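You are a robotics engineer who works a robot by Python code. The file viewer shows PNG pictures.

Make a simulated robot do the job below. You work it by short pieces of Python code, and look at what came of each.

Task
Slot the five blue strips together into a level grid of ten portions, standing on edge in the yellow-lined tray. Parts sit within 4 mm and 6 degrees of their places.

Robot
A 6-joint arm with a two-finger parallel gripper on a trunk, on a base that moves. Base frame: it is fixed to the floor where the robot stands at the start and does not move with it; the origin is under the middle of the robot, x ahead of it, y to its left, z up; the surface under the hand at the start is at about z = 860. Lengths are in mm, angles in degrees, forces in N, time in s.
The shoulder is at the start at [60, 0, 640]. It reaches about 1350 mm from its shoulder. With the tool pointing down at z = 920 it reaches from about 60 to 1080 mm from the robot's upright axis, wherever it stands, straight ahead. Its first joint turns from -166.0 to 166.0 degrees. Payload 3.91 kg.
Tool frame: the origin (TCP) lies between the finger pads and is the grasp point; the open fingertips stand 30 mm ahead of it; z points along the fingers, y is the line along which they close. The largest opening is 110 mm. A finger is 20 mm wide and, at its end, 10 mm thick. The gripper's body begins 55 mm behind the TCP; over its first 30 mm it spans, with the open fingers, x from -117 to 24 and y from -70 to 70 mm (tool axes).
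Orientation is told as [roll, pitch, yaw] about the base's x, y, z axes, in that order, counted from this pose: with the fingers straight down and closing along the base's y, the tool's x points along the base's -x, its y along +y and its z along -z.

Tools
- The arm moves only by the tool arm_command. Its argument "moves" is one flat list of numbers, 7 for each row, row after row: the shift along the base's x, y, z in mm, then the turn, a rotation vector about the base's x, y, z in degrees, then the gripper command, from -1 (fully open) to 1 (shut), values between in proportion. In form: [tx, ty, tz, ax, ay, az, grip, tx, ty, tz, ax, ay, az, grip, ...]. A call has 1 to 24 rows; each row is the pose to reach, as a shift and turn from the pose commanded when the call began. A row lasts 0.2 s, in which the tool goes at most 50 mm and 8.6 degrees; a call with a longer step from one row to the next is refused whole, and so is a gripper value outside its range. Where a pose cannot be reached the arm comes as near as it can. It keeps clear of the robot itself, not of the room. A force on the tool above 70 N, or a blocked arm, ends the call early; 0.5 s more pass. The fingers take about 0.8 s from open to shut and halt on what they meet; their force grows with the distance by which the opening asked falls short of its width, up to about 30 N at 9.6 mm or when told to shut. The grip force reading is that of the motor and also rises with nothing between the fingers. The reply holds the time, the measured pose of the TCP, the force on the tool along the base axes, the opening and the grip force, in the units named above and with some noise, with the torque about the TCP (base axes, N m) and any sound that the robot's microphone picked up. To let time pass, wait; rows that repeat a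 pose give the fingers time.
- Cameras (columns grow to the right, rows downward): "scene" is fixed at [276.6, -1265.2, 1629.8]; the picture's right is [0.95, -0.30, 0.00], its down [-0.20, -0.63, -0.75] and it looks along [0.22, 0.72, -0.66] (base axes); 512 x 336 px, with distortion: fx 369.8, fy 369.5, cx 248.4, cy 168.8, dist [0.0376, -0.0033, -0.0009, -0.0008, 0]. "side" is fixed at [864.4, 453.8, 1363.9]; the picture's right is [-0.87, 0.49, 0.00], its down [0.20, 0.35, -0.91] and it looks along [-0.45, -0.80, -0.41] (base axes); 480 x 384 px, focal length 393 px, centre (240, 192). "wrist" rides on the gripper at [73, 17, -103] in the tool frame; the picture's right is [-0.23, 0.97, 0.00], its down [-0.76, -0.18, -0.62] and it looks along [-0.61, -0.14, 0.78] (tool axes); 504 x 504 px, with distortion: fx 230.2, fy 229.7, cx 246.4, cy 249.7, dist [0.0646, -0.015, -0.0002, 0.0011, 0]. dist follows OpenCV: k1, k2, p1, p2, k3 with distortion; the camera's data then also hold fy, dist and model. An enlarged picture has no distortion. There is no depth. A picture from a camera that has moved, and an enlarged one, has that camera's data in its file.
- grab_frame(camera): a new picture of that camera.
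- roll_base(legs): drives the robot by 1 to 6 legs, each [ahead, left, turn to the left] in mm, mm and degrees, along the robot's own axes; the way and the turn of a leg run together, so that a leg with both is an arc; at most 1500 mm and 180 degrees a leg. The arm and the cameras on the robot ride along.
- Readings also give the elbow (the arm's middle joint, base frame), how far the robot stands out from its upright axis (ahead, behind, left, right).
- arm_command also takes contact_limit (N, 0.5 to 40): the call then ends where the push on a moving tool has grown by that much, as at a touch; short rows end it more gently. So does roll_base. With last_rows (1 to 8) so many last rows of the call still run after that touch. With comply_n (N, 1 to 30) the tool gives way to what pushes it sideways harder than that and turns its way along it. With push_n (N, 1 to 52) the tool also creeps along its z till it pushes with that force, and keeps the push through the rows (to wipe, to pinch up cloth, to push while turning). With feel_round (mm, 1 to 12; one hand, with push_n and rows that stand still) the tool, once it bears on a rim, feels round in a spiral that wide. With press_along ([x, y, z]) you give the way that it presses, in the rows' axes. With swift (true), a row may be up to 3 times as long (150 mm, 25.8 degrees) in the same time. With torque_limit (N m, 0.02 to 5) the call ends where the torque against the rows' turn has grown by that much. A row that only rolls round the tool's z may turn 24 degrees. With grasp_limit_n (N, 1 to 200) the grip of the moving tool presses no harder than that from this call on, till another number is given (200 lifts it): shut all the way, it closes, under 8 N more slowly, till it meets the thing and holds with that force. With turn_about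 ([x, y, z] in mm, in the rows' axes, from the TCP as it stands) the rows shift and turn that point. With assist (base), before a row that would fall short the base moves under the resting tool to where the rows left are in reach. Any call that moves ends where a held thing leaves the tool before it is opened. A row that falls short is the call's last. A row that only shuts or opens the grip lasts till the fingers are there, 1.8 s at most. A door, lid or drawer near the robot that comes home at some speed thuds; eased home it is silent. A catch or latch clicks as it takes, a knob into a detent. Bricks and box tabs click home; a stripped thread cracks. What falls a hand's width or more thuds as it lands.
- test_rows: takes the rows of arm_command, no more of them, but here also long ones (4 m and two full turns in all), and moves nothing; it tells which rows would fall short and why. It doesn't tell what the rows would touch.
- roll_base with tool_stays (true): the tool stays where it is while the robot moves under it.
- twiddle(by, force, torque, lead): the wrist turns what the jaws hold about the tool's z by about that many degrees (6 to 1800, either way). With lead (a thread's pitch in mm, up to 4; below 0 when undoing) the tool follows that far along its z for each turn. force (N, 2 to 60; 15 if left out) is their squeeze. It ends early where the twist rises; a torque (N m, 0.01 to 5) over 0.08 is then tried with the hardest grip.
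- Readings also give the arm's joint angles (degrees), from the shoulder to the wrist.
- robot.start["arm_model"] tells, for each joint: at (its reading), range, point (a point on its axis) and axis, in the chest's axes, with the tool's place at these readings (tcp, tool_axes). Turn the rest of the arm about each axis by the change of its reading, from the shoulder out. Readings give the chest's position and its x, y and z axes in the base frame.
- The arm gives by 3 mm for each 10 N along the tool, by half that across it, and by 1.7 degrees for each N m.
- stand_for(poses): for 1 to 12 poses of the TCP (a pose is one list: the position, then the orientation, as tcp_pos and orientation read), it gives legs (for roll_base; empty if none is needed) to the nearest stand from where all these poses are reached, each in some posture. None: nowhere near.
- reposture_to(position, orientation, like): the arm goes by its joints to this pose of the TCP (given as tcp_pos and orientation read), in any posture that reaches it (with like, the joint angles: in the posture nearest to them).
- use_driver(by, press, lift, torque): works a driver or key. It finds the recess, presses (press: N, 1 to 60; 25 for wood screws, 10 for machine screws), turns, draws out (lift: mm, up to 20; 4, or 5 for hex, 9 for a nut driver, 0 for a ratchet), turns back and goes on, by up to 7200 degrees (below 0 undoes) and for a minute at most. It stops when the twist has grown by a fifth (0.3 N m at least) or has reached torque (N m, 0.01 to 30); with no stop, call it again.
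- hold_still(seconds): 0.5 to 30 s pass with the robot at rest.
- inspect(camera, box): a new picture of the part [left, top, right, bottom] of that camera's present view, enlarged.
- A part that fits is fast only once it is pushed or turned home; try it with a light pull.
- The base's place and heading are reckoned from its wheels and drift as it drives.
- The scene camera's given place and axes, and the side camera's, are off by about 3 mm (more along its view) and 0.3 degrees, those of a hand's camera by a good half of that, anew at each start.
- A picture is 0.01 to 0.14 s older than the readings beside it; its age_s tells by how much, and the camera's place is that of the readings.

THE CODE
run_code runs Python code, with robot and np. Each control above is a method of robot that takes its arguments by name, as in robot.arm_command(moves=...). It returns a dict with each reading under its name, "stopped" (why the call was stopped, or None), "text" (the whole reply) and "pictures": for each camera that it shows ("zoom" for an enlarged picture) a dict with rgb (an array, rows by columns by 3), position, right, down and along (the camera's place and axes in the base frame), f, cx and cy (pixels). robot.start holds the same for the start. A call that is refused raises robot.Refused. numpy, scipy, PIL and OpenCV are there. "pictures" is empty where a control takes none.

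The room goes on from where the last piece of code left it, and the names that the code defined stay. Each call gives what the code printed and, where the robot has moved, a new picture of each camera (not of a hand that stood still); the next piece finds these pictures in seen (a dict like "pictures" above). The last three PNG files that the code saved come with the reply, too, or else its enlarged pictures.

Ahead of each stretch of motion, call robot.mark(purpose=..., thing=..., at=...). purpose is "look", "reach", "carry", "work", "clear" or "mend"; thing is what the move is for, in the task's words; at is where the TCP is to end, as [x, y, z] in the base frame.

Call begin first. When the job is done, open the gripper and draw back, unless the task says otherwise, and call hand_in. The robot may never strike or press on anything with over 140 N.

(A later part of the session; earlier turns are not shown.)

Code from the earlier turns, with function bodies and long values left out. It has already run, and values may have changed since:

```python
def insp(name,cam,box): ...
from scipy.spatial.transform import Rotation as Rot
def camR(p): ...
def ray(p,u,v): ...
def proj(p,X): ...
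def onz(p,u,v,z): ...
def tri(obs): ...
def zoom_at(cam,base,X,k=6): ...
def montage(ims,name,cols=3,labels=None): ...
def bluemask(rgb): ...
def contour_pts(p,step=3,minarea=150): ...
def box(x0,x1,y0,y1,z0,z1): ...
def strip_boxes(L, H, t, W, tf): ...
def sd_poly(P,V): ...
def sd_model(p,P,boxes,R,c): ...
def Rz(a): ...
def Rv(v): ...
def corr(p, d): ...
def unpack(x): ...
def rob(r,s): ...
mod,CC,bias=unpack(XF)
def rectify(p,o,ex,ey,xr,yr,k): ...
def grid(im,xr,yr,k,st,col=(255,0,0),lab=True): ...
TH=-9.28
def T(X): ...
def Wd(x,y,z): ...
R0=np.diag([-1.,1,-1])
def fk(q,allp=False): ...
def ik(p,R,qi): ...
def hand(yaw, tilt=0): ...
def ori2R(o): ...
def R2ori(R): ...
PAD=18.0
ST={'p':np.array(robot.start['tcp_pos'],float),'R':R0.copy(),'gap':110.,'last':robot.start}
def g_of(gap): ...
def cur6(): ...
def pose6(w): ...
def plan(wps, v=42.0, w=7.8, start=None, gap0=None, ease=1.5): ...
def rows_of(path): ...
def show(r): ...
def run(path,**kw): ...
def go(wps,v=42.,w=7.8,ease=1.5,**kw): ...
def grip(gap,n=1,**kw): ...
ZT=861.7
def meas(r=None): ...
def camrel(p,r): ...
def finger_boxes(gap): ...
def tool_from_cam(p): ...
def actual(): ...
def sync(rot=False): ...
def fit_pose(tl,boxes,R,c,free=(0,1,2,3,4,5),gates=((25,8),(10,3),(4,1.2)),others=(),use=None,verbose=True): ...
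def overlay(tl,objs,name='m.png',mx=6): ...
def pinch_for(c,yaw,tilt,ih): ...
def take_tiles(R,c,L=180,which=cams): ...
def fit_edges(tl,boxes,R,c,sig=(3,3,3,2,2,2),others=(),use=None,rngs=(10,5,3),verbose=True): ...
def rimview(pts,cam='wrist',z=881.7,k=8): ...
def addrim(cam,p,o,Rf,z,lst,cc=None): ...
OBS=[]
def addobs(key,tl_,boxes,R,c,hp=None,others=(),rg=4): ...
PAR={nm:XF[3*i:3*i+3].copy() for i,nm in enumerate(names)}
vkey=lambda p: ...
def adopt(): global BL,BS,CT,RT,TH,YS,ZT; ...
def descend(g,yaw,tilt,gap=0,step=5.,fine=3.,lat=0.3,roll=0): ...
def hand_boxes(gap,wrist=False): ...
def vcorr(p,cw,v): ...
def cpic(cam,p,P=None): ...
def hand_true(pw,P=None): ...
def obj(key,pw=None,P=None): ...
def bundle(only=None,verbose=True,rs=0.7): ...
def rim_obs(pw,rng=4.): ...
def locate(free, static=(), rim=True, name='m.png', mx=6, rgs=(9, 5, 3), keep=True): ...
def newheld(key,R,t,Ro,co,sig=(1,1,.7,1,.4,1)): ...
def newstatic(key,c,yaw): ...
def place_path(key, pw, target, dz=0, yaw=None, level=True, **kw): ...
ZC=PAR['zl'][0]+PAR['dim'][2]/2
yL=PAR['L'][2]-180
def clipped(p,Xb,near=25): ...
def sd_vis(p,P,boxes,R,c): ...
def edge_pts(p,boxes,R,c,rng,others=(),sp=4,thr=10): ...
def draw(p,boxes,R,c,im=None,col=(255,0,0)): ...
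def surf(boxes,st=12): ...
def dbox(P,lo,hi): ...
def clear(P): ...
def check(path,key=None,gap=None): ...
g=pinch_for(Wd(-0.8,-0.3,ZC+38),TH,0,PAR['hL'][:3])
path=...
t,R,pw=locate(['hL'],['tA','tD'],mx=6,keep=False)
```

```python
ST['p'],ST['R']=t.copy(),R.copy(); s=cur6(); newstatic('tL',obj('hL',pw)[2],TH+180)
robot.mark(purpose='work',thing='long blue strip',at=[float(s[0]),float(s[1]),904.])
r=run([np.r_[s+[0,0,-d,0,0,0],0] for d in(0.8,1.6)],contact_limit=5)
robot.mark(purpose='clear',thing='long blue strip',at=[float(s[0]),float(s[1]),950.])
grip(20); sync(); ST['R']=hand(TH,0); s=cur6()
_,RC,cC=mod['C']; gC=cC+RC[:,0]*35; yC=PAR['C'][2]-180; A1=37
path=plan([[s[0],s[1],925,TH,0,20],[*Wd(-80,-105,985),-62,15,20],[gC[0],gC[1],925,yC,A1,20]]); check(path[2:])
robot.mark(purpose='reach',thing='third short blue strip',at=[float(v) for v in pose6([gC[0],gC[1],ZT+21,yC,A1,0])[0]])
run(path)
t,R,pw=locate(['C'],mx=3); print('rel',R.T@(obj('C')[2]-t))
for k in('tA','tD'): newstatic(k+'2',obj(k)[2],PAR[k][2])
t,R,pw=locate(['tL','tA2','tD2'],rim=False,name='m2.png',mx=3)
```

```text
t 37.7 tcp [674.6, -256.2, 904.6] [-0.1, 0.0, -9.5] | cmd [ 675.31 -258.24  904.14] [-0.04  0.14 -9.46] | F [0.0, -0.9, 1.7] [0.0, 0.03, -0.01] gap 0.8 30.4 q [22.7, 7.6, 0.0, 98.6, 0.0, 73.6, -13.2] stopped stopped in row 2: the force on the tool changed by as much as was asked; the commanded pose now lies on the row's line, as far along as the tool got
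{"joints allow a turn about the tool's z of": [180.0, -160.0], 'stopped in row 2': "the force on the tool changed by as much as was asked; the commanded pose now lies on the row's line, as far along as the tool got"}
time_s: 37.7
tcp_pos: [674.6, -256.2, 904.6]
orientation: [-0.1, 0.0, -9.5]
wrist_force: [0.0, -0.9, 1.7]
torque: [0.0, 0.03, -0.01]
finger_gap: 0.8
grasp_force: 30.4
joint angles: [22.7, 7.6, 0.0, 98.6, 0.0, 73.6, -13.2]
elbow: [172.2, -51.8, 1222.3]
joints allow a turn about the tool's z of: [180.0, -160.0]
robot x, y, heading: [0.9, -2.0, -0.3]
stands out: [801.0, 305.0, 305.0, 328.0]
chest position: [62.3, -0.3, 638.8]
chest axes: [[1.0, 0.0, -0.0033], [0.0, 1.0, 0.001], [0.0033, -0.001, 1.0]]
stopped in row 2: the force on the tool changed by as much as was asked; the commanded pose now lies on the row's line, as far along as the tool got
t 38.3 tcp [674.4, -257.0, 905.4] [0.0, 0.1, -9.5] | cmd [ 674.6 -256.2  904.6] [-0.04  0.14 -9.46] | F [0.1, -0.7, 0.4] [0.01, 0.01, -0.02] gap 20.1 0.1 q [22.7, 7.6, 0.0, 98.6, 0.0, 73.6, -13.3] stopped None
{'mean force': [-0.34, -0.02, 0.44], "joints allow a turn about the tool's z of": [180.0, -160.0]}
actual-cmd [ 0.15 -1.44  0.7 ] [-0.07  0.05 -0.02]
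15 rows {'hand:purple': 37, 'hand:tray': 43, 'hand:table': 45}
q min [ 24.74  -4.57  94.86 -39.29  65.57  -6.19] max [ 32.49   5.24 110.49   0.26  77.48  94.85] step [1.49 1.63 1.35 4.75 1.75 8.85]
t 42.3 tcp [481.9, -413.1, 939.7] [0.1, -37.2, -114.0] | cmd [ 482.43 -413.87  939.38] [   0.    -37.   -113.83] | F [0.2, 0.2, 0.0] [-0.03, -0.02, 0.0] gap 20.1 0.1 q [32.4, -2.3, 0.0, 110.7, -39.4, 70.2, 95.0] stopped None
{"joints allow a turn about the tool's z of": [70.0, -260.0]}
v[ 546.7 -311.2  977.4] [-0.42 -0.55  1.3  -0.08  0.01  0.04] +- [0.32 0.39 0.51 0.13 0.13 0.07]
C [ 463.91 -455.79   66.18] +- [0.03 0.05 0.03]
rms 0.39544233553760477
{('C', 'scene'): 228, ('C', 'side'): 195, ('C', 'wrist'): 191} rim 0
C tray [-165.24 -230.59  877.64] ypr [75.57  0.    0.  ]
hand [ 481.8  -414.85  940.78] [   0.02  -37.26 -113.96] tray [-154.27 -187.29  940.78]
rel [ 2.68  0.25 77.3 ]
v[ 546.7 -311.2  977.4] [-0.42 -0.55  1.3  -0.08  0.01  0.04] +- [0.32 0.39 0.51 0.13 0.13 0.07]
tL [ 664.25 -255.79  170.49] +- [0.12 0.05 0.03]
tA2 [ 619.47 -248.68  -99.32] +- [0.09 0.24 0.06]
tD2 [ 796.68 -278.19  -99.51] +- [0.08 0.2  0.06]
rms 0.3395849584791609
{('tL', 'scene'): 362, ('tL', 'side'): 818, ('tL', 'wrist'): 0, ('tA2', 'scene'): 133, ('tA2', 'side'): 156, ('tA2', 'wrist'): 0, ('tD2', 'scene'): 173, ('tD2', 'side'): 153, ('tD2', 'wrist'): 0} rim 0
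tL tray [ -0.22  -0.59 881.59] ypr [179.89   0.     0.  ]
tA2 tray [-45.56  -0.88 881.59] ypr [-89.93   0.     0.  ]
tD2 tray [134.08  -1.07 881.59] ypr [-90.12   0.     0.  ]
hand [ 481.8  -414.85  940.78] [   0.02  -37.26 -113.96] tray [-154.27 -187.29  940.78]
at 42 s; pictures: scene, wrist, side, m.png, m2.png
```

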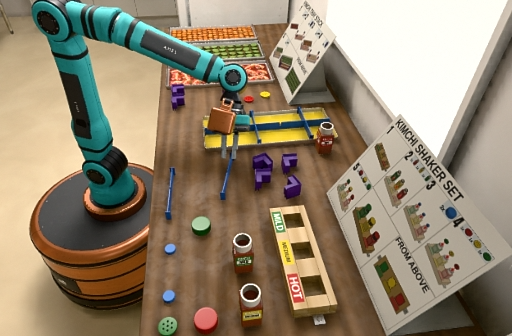

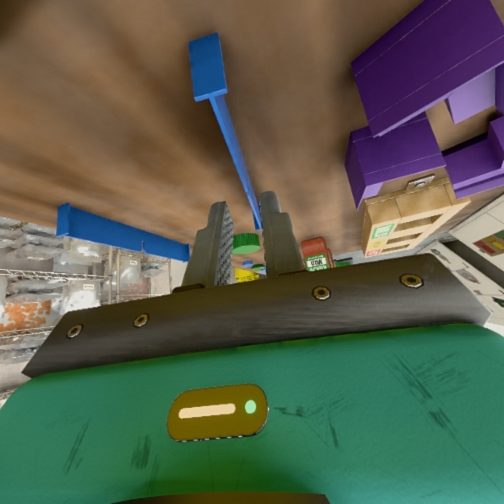

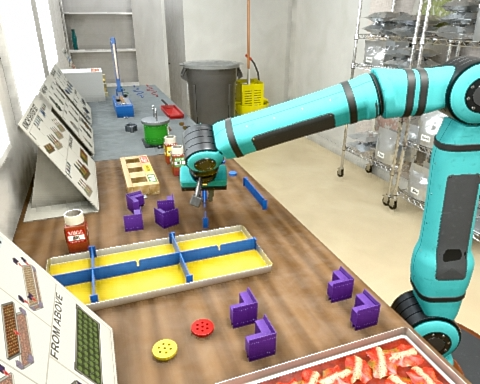

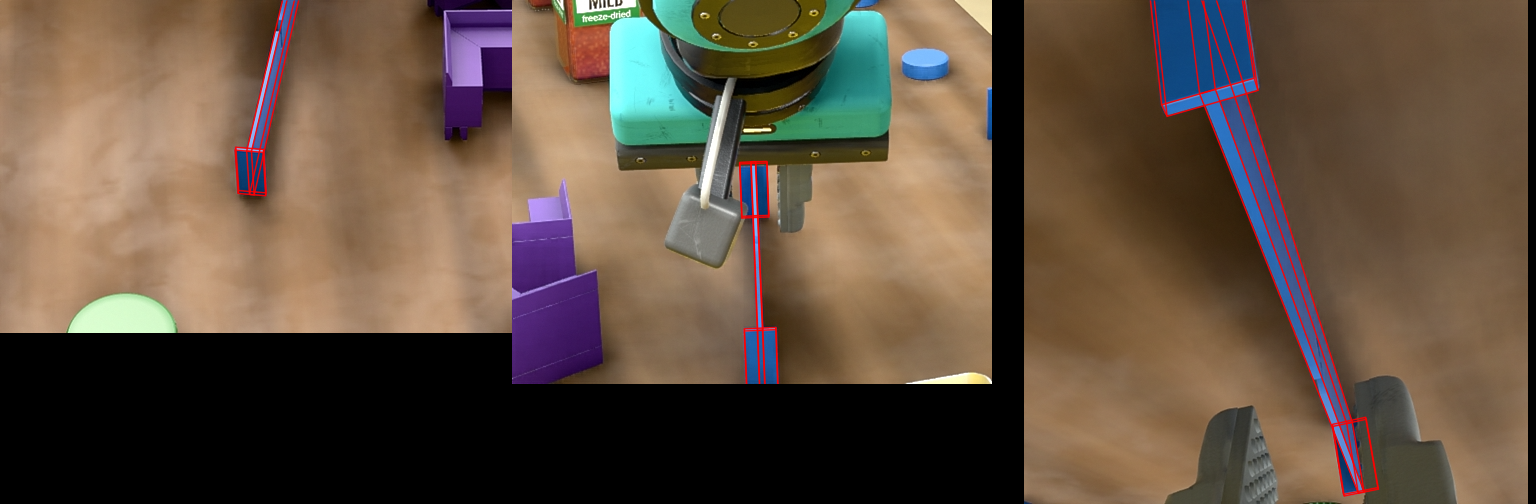

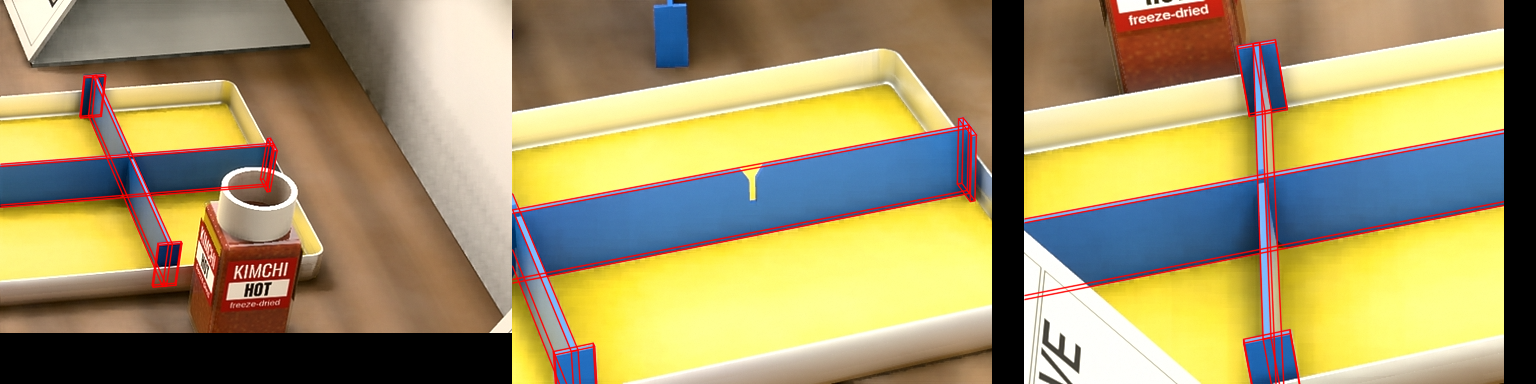

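```python
ST['p']=t.copy()
go([[gC[0],gC[1],ZT+21,yC,A1,20]],v=15)
t,R,pw=locate(['C'],rim=False,mx=3,name='m0.png'); rel=R.T@(obj('C')[2]-t); print('rel',rel)
nw=sum(len(o[3]) for o in OBS if o[0]=='C' and o[1]=='wrist' and vkey(o[2])==vkey(pw))
if abs(rel[1])<2.5 and nw>60:
    grip(0); t,R,pw=actual(); newheld('hC',R,t,*obj('C')[1:],sig=(1.5,1,1.5,1,.6,1))
    t,R,pw=locate(['hC'],rim=False,mx=3)
```

```text
t 43.7 tcp [481.2, -410.7, 896.6] [0.0, -37.2, -113.9] | cmd [ 482.43 -413.87  898.18] [   0.    -37.   -113.83] | F [-1.1, -0.8, -0.1] [0.04, -0.01, 0.0] gap 20.1 0.1 q [32.3, -1.1, 0.0, 114.1, -40.6, 66.8, 98.2] stopped None
{"joints allow a turn about the tool's z of": [70.0, -270.0]}
v[ 547.9 -309.1  936.2] [-0.73 -1.54  0.49 -0.02 -0.02  0.05] +- [0.27 0.33 0.34 0.14 0.14 0.08]
C [ 463.91 -455.79   66.18] +- [0.03 0.05 0.02]
rms 0.41993440500354917
{('C', 'scene'): 231, ('C', 'side'): 76, ('C', 'wrist'): 167} rim 0
C tray [-165.24 -230.59  877.64] ypr [75.57  0.    0.  ]
hand [ 482.59 -413.7   898.81] [  -0.12  -37.2  -113.87] tray [-153.68 -186.02  898.81]
rel [-23.87   0.04  44.7 ]
t 44.2 tcp [481.2, -411.1, 896.3] [-0.1, -37.2, -113.8] | cmd [ 482.43 -413.87  898.18] [   0.    -37.   -113.83] | F [0.3, 0.1, 0.6] [-0.04, 0.0, 0.01] gap 1.2 29.9 q [32.3, -1.1, 0.0, 114.1, -40.6, 66.8, 98.1] stopped None
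{'mean force': [-0.05, 0.15, 0.39], "joints allow a turn about the tool's z of": [70.0, -270.0]}
v[ 547.9 -309.6  935.9] [-0.83 -1.04  0.62  0.03 -0.05  0.08] +- [0.36 0.64 0.47 0.15 0.14 0.11]
hC [-23.88   0.06  44.81  -0.2    0.26   0.01] +- [0.31 0.18 0.62 0.17 0.32 0.14]
rms 0.4869872200187859
{('hC', 'scene'): 183, ('hC', 'side'): 41, ('hC', 'wrist'): 97} rim 0
hC tray [-165.36 -230.63  877.32] ypr [75.59 -0.31 -0.01]
hand [ 482.47 -413.68  898.63] [  -0.19  -37.13 -113.8 ] tray [-153.81 -186.02  898.63]
at 44 s; pictures: scene, wrist, side, m0.png, m.png
```

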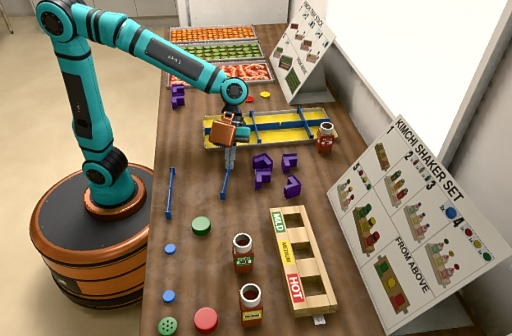

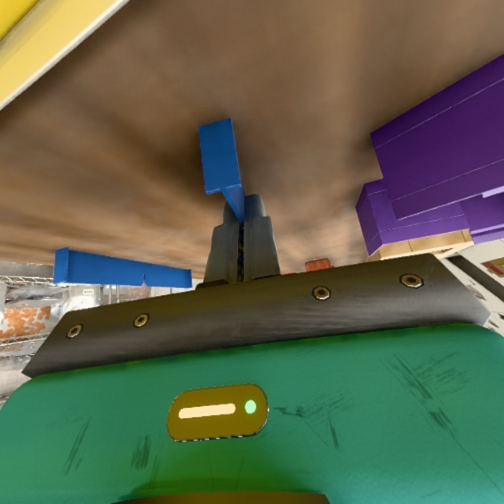

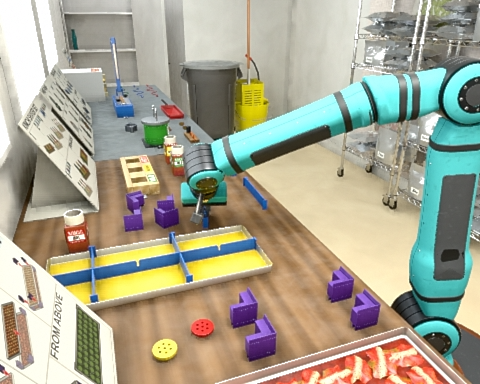

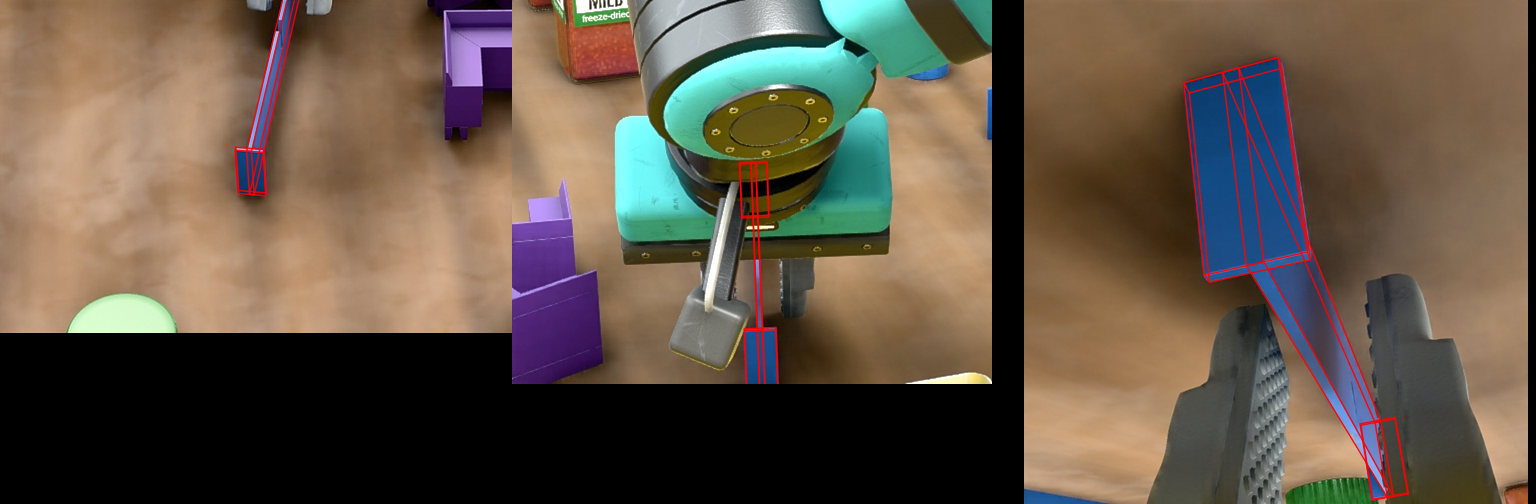

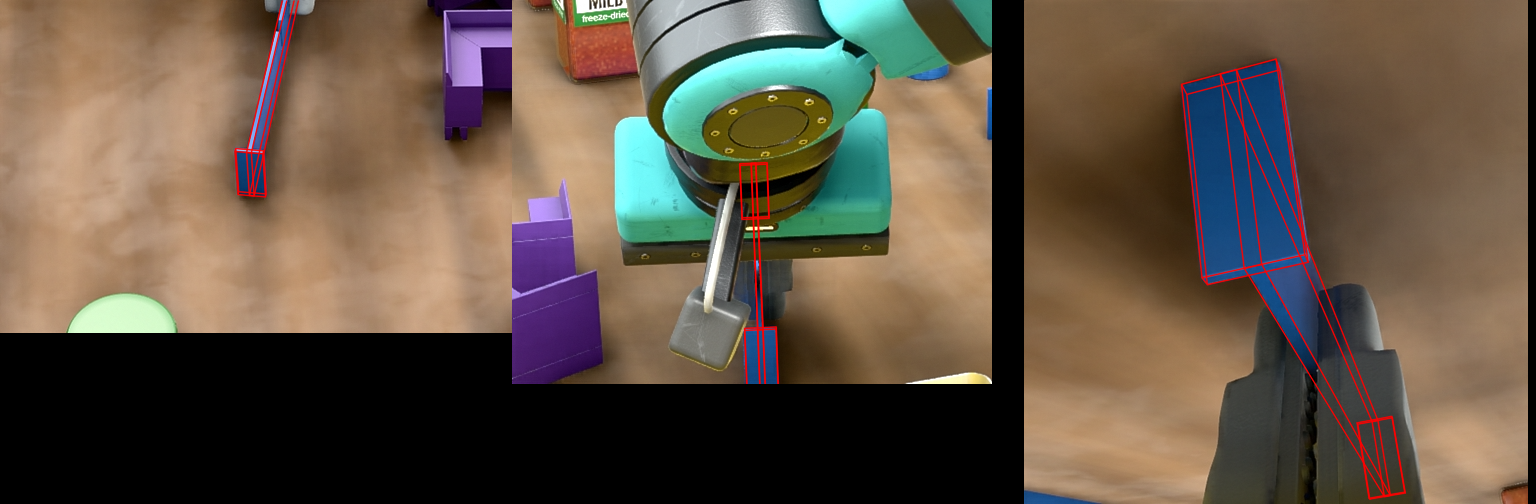

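```python
YU=-125; SU=(-245,-290); LS=PAR['dim'][0]
ST['p']=t.copy(); s=cur6(); g=pinch_for(Wd(*SU,ZT+LS/2+9),YU,A1-90,PAR['hC'][:3])
mix=lambda a:s[:2]*(1-a)+g[:2]*a
path=plan([[*mix(.06),ZT+62,yC,A1-6,0],[*mix(.5),ZT+143,(yC+YU)/2,A1-45,0],[*g,YU,A1-90,0]],w=7); check(path[2:],'hC')
tr=robot.test_rows(moves=rows_of(path))['text']; print(tr)
if tr.startswith('every'):
    robot.mark(purpose='carry',thing='third short blue strip, onto its end to turn it over',at=[float(v) for v in pose6([*(g-[0,0,9]),YU,A1-90,0])[0]])
    run(path)
    t,R,pw=locate(['hC'],rim=False,mx=6); print('long axis',obj('hC',pw)[1][:,0]*57.3)
```

```text
13 rows {'hand:green': 55, 'held:purple': 68, 'held:green': 61, 'held:table': 9}
q min [ 39.11  -2.3   93.09 -23.29  72.51  54.89] max [ 72.15   9.56 105.13  42.29 108.9   81.57] step [3.41 1.39 3.15 7.32 3.52 5.18]
every row is in reach
t 47.8 tcp [363.8, -517.1, 1006.8] [-0.5, 52.9, -125.3] | cmd [ 363.19 -518.89 1008.32] [   0.   53. -125.] | F [0.5, 0.2, -1.1] [-0.02, 0.03, 0.02] gap 1.2 29.9 q [72.2, 9.1, 0.0, 94.6, 42.1, 109.0, 54.9] stopped None
{"joints allow a turn about the tool's z of": [90.0, -200.0]}
v[ 357.  -560.9 1126.4] [ 0.64  1.92  0.82 -0.01  0.01  0.03] +- [0.25 0.41 0.27 0.13 0.1  0.14]
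hC [-23.83   0.07  44.78  -0.13   0.24  -0.02] +- [0.19 0.06 0.21 0.13 0.15 0.1 ]
rms 0.49245253418841606
{('hC', 'scene'): 152, ('hC', 'side'): 210, ('hC', 'wrist'): 97} rim 0
hC tray [-243.76 -288.31  960.97] ypr [-81.36 -89.6  145.82]
hand [ 364.98 -517.56 1006.98] [  -0.53   52.91 -125.26] tray [-252.77 -307.68 1006.98]
long axis [-0.01 -0.4  57.3 ]
at 48 s; pictures: scene, wrist, side, m.png
```

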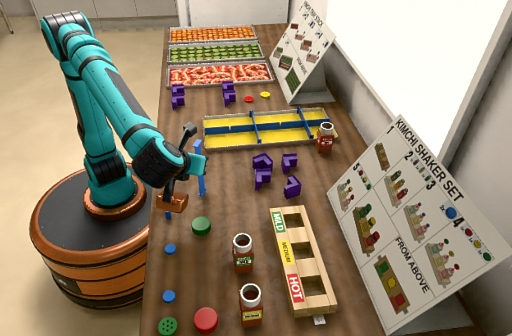

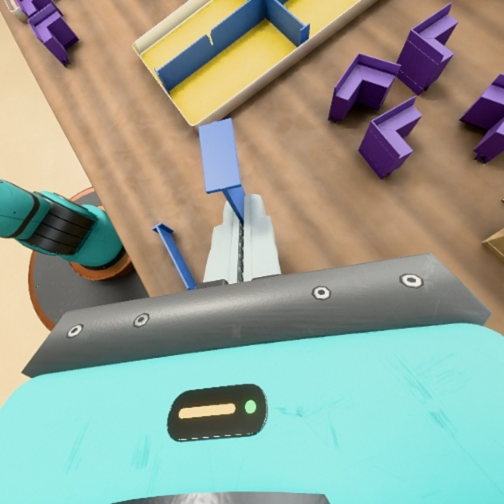

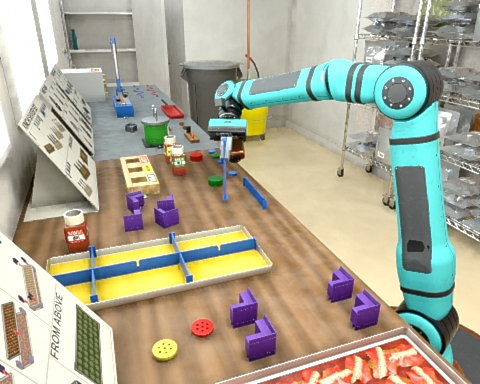

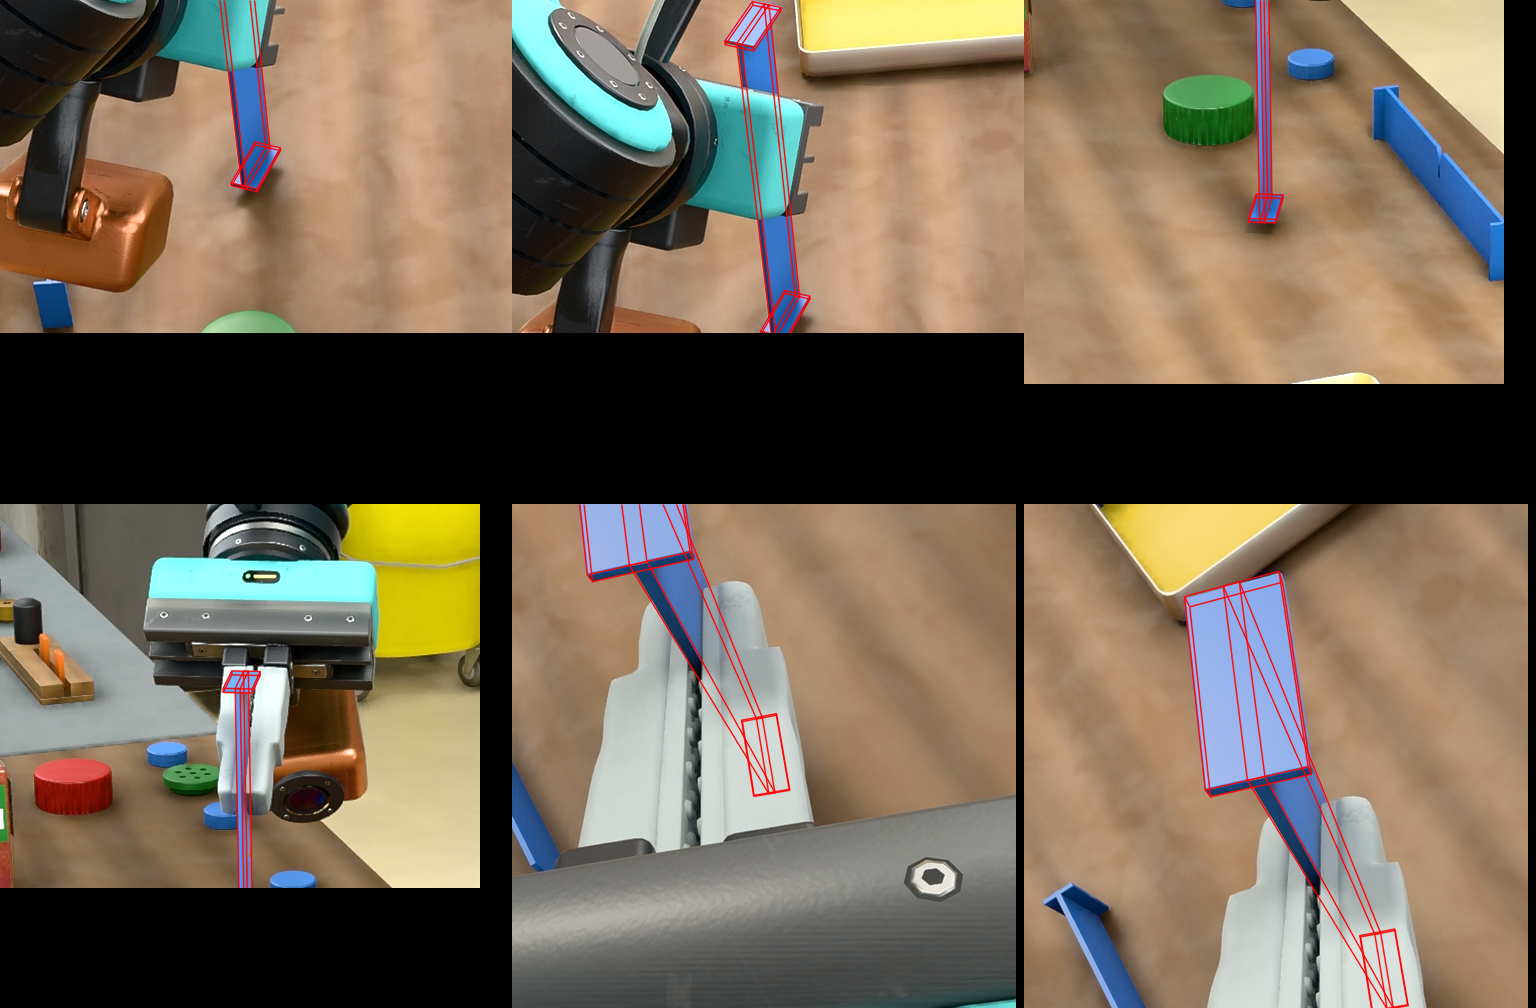

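```python
def stand_path(key,pw,dz=-1.0):
    t,R=hand_true(pw); _,Ro,co=obj(key,pw); ST['p'],ST['R']=t.copy(),R.copy(); e=Ro[:,0]*np.sign(Ro[2,0])
    dR=Rot.align_vectors([[0,0,1]],[e])[0].as_matrix(); R2=dR@R; t2=t+R[:,2]*PAD; t2[2]-=co[2]-LS/2-ZT-dz
    y,pi,ro=Rot.from_matrix(R2@R0.T).as_euler('ZYX',degrees=True)
    return descend(t2,y,-pi,roll=ro,step=3,fine=4,lat=0.5)
r=run(stand_path('hC',pw),contact_limit=3)
t,R,pw=locate(['hC'],rim=False,mx=6,keep=False); _,Ro,co=obj('hC',pw); print('long axis',Ro[:,0]*57.3,'foot above table',co[2]-LS/2-ZT)
```

```text
t 49.4 tcp [362.7, -517.6, 998.3] [0.2, 52.6, -124.6] | cmd [ 364.98 -517.48  998.37] [  -0.15   52.58 -124.96] | F [-0.6, -0.5, 1.2] [-0.03, -0.02, 0.02] gap 1.2 30.0 q [72.2, 9.1, 0.0, 95.4, 41.8, 108.1, 53.9] stopped None
{"joints allow a turn about the tool's z of": [90.0, -200.0]}
v[ 357.7 -558.1 1118.7] [-0.39  0.42  1.21 -0.07  0.06  0.03] +- [0.2  0.32 0.2  0.12 0.09 0.14]
hC [-23.82   0.08  44.74  -0.09   0.2   -0.04] +- [0.1  0.04 0.14 0.11 0.07 0.08]
rms 0.47692665730394235
{('hC', 'scene'): 155, ('hC', 'side'): 214, ('hC', 'wrist'): 97} rim 0
hC tray [-243.52 -288.55  953.2 ] ypr [138.37 -89.72 -73.74]
hand [ 365.07 -517.35  999.32] [   0.29   52.54 -124.48] tray [-252.72 -307.46  999.32]
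long axis [-0.17  0.21 57.3 ] foot above table -0.07421978685601971
at 49 s; pictures: scene, wrist, side, m.png
```

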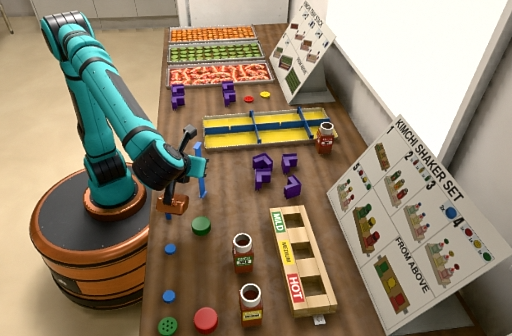

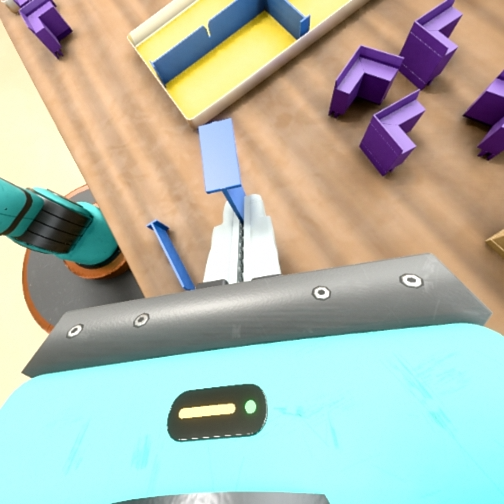

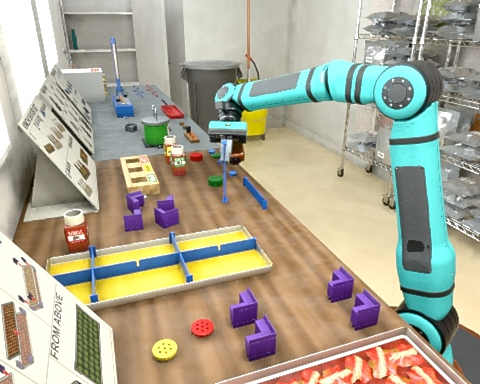

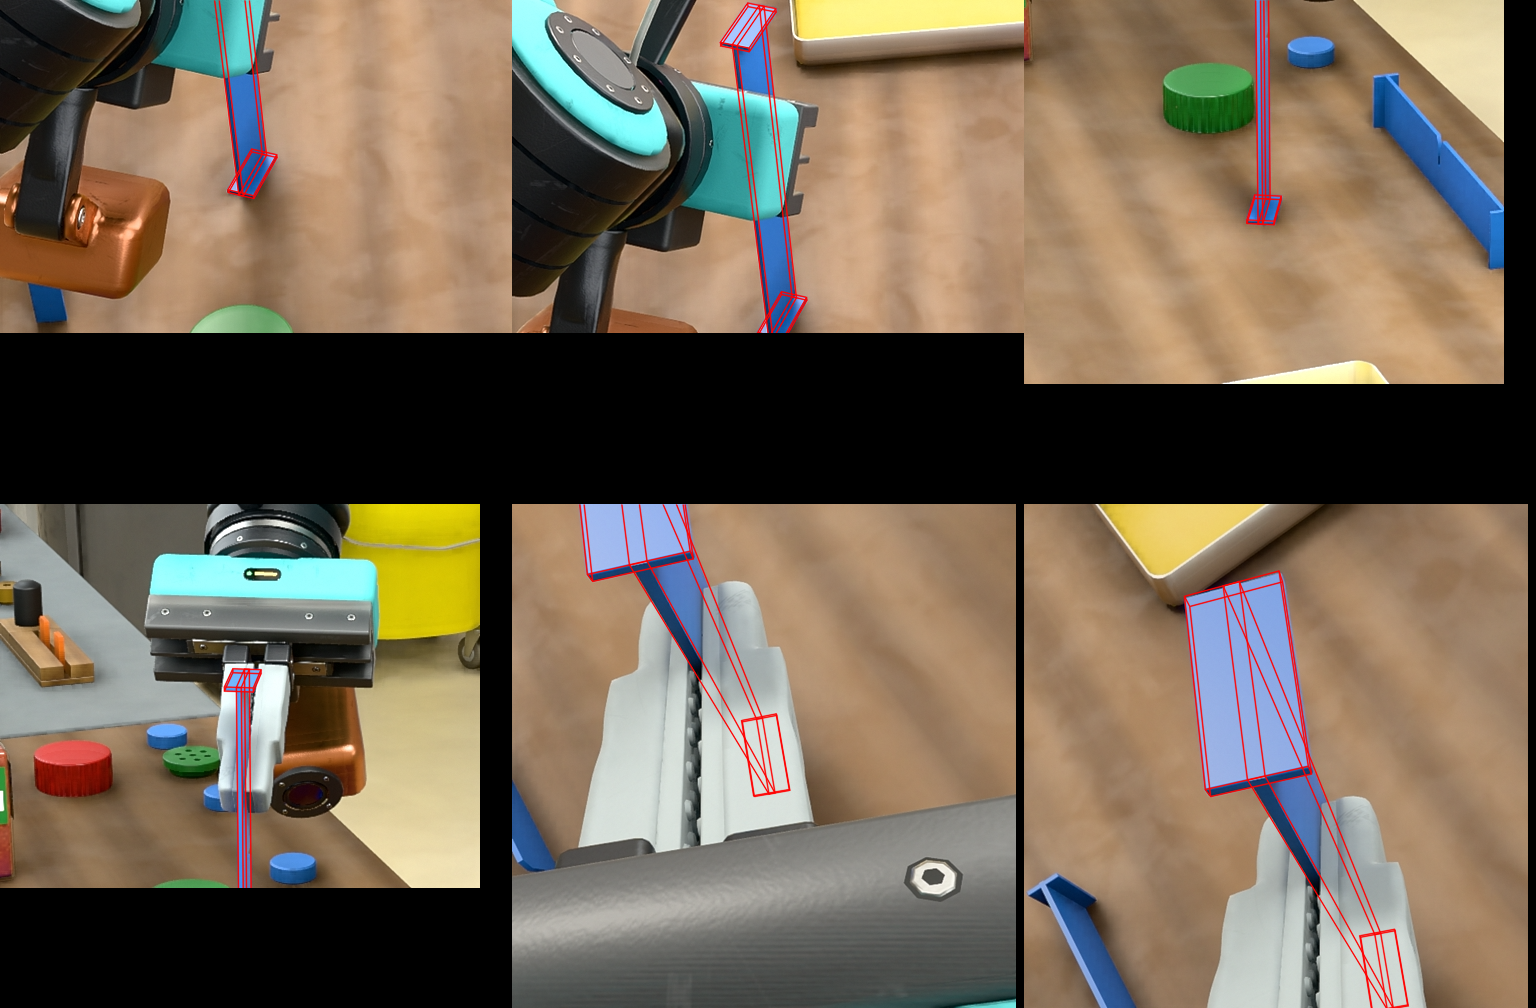

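```python
robot.mark(purpose='clear',thing='third short blue strip',at=[float(v) for v in t])
grip(14)
yu=np.degrees(np.arctan2(Ro[1,1],Ro[0,1]))-90; yu=(yu-YU+90)%180-90+YU; newstatic('uC',co,yu)
t,R,pw=locate(['uC'],rim=False,mx=6); print('rel',R.T@(obj('uC')[2]-t))
A2=10
def swing_path(key,off=30):
    c=obj(key)[2]; y=PAR[key][2]; d=Rz(y)[:,0]; s=cur6(); e=c+[0,0,off]-d*4
    return plan([[*(s[:3]+[0,0,7]),y,s[4]+16,46],[c[0],c[1],c[2]+62,y,10,50],[*(e+[0,0,10]),y,62,46],[*e,y,90-A2,30]],w=7.5),e
ST['p']=t.copy(); path,e2=swing_path('uC'); check(path)
b_,Ru,cu=obj('uC'); Pu=surf(b_,4)@Ru.T+cu
print([round(min(dbox((Pu-pose6(a)[0])@pose6(a)[1],b.min(0),b.max(0)) for b in hand_boxes(a[6]))) for a in path])
print(robot.test_rows(moves=rows_of(path))['text'])
```

```text
t 49.9 tcp [363.1, -517.3, 997.8] [0.1, 52.6, -124.7] | cmd [ 364.98 -517.48  998.37] [  -0.15   52.58 -124.96] | F [-0.6, 0.2, -0.2] [-0.01, -0.05, 0.01] gap 14.2 0.0 q [72.1, 9.1, 0.0, 95.4, 41.8, 108.1, 53.9] stopped None
{'mean force': [-0.03, -0.06, 0.72], "joints allow a turn about the tool's z of": [90.0, -200.0]}
v[ 357.1 -558.4 1118.1] [0. 0. 0. 0. 0. 0.] +- [1.2  1.2  1.2  0.15 0.15 0.15]
uC [ 377.35 -500.58 -124.59] +- [0.12 0.2  0.25]
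rms 0.5198868470632352
{('uC', 'scene'): 134, ('uC', 'side'): 217, ('uC', 'wrist'): 109} rim 0
uC tray [-243.33 -288.9   953.28] ypr 
hand [ 364.74 -517.74  997.62] [   0.09   52.74 -124.66] tray [-252.98 -307.89  997.62]
rel [-22.4    0.55  43.79]
20 rows {'hand:purple': 46, 'hand:green': 51, 'hand:tray': 41, 'hand:table': 40}
q min [ 35.44  -3.79  93.3  -81.5   75.83  54.37] max [ 71.5    9.18 118.16  39.98 106.85 117.11] step [2.63 1.41 2.45 7.75 3.24 5.11]
[9, 17, 19, 17, 17, 17, 18, 18, 18, 18, 18, 18, 18, 18, 22, 22, 22, 19, 15, 14]
every row is in reach
at 50 s; pictures: scene, wrist, side, m.png
```

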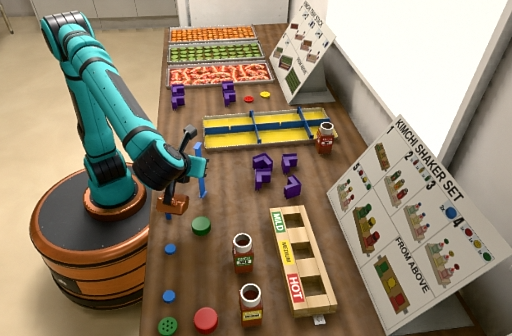

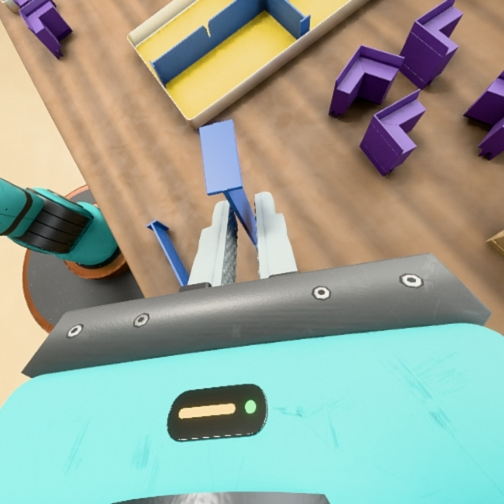

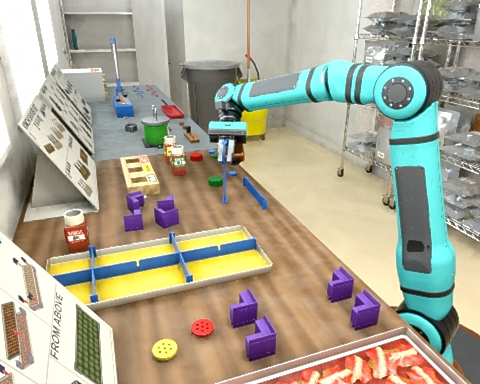

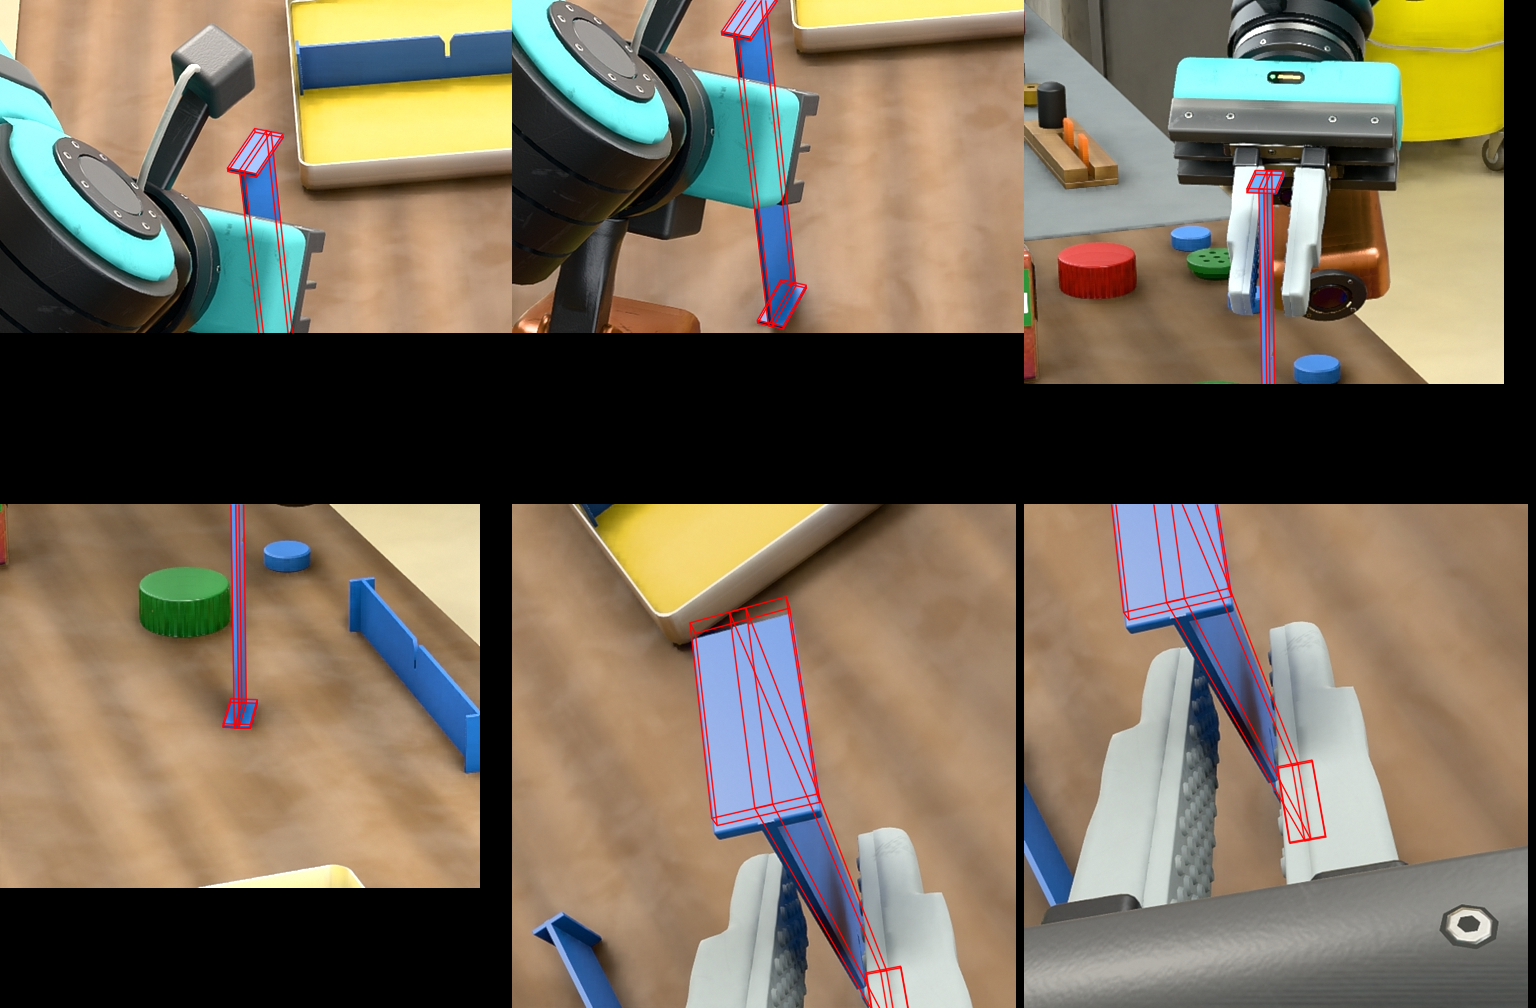

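```python
_zoom_at=zoom_at
def zoom_at(cam,base,X,k=6):
    p=_zoom_at(cam,base,X,k)
    if p is not None and cam=='wrist':
        for a in('position','right','down','along'): p[a]=base[a]
    return p
OBS[:]=[o for o in OBS if not(o[0]=='uC' and o[1]=='wrist')]; bundle(['uC'])
def swing_path(key,off=30):
    c=obj(key)[2]; y=PAR[key][2]; d=Rz(y)[:,0]; s=cur6(); e=c+[0,0,off]-d*4
    return plan([[*(s[:3]+[0,0,6]),y,s[4]+14,52],[c[0],c[1],c[2]+62,y,10,56],[*(e+[0,0,10]),y,62,52],[*e,y,90-A2,26]],w=7.2),e
path,e2=swing_path('uC'); print(len(path))
robot.mark(purpose='reach',thing='third short blue strip, from its unslotted edge',at=[float(v) for v in pose6(path[-1])[0]])
run(path)
t,R,pw=locate(['uC'],rim=False,mx=6); print('rel',R.T@(obj('uC')[2]-t), 'pinch',t+R[:,2]*PAD-e2,'normal in tool',(R.T@obj('uC')[1][:,1])*57.3)
```

```text
uC [ 377.45 -500.27 -124.65] +- [0.12 0.21 0.32]
rms 0.40539937069006815
20
t 55.0 tcp [390.0, -481.9, 986.0] [0.2, -79.9, -124.4] | cmd [ 389.81 -482.4   986.4 ] [   0.    -80.   -124.65] | F [-0.2, -0.8, 0.5] [0.02, -0.01, 0.01] gap 25.6 0.1 q [35.4, -1.3, 0.0, 118.5, -81.5, 84.4, 116.9] stopped None
{"joints allow a turn about the tool's z of": [50.0, -290.0]}
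v[ 468.8 -397.4  934.2] [ 0.56  0.34 -0.    0.02  0.01  0.13] +- [0.78 0.87 1.2  0.12 0.11 0.14]
uC [ 377.35 -500.39 -125.12] +- [0.09 0.16 0.18]
rms 0.3921332777704767
{('uC', 'scene'): 152, ('uC', 'side'): 46, ('uC', 'wrist'): 324} rim 0
uC tray [-243.36 -288.72  953.28] ypr 
hand [ 390.7  -481.65  987.9 ] [   0.06  -79.84 -124.38] tray [-233.26 -268.06  987.9 ]
rel [30.02 -0.46 28.75] pinch [0.98 0.69 1.44] normal in tool [-0.13 57.29  0.79]
at 55 s; pictures: scene, wrist, side, m.png
```

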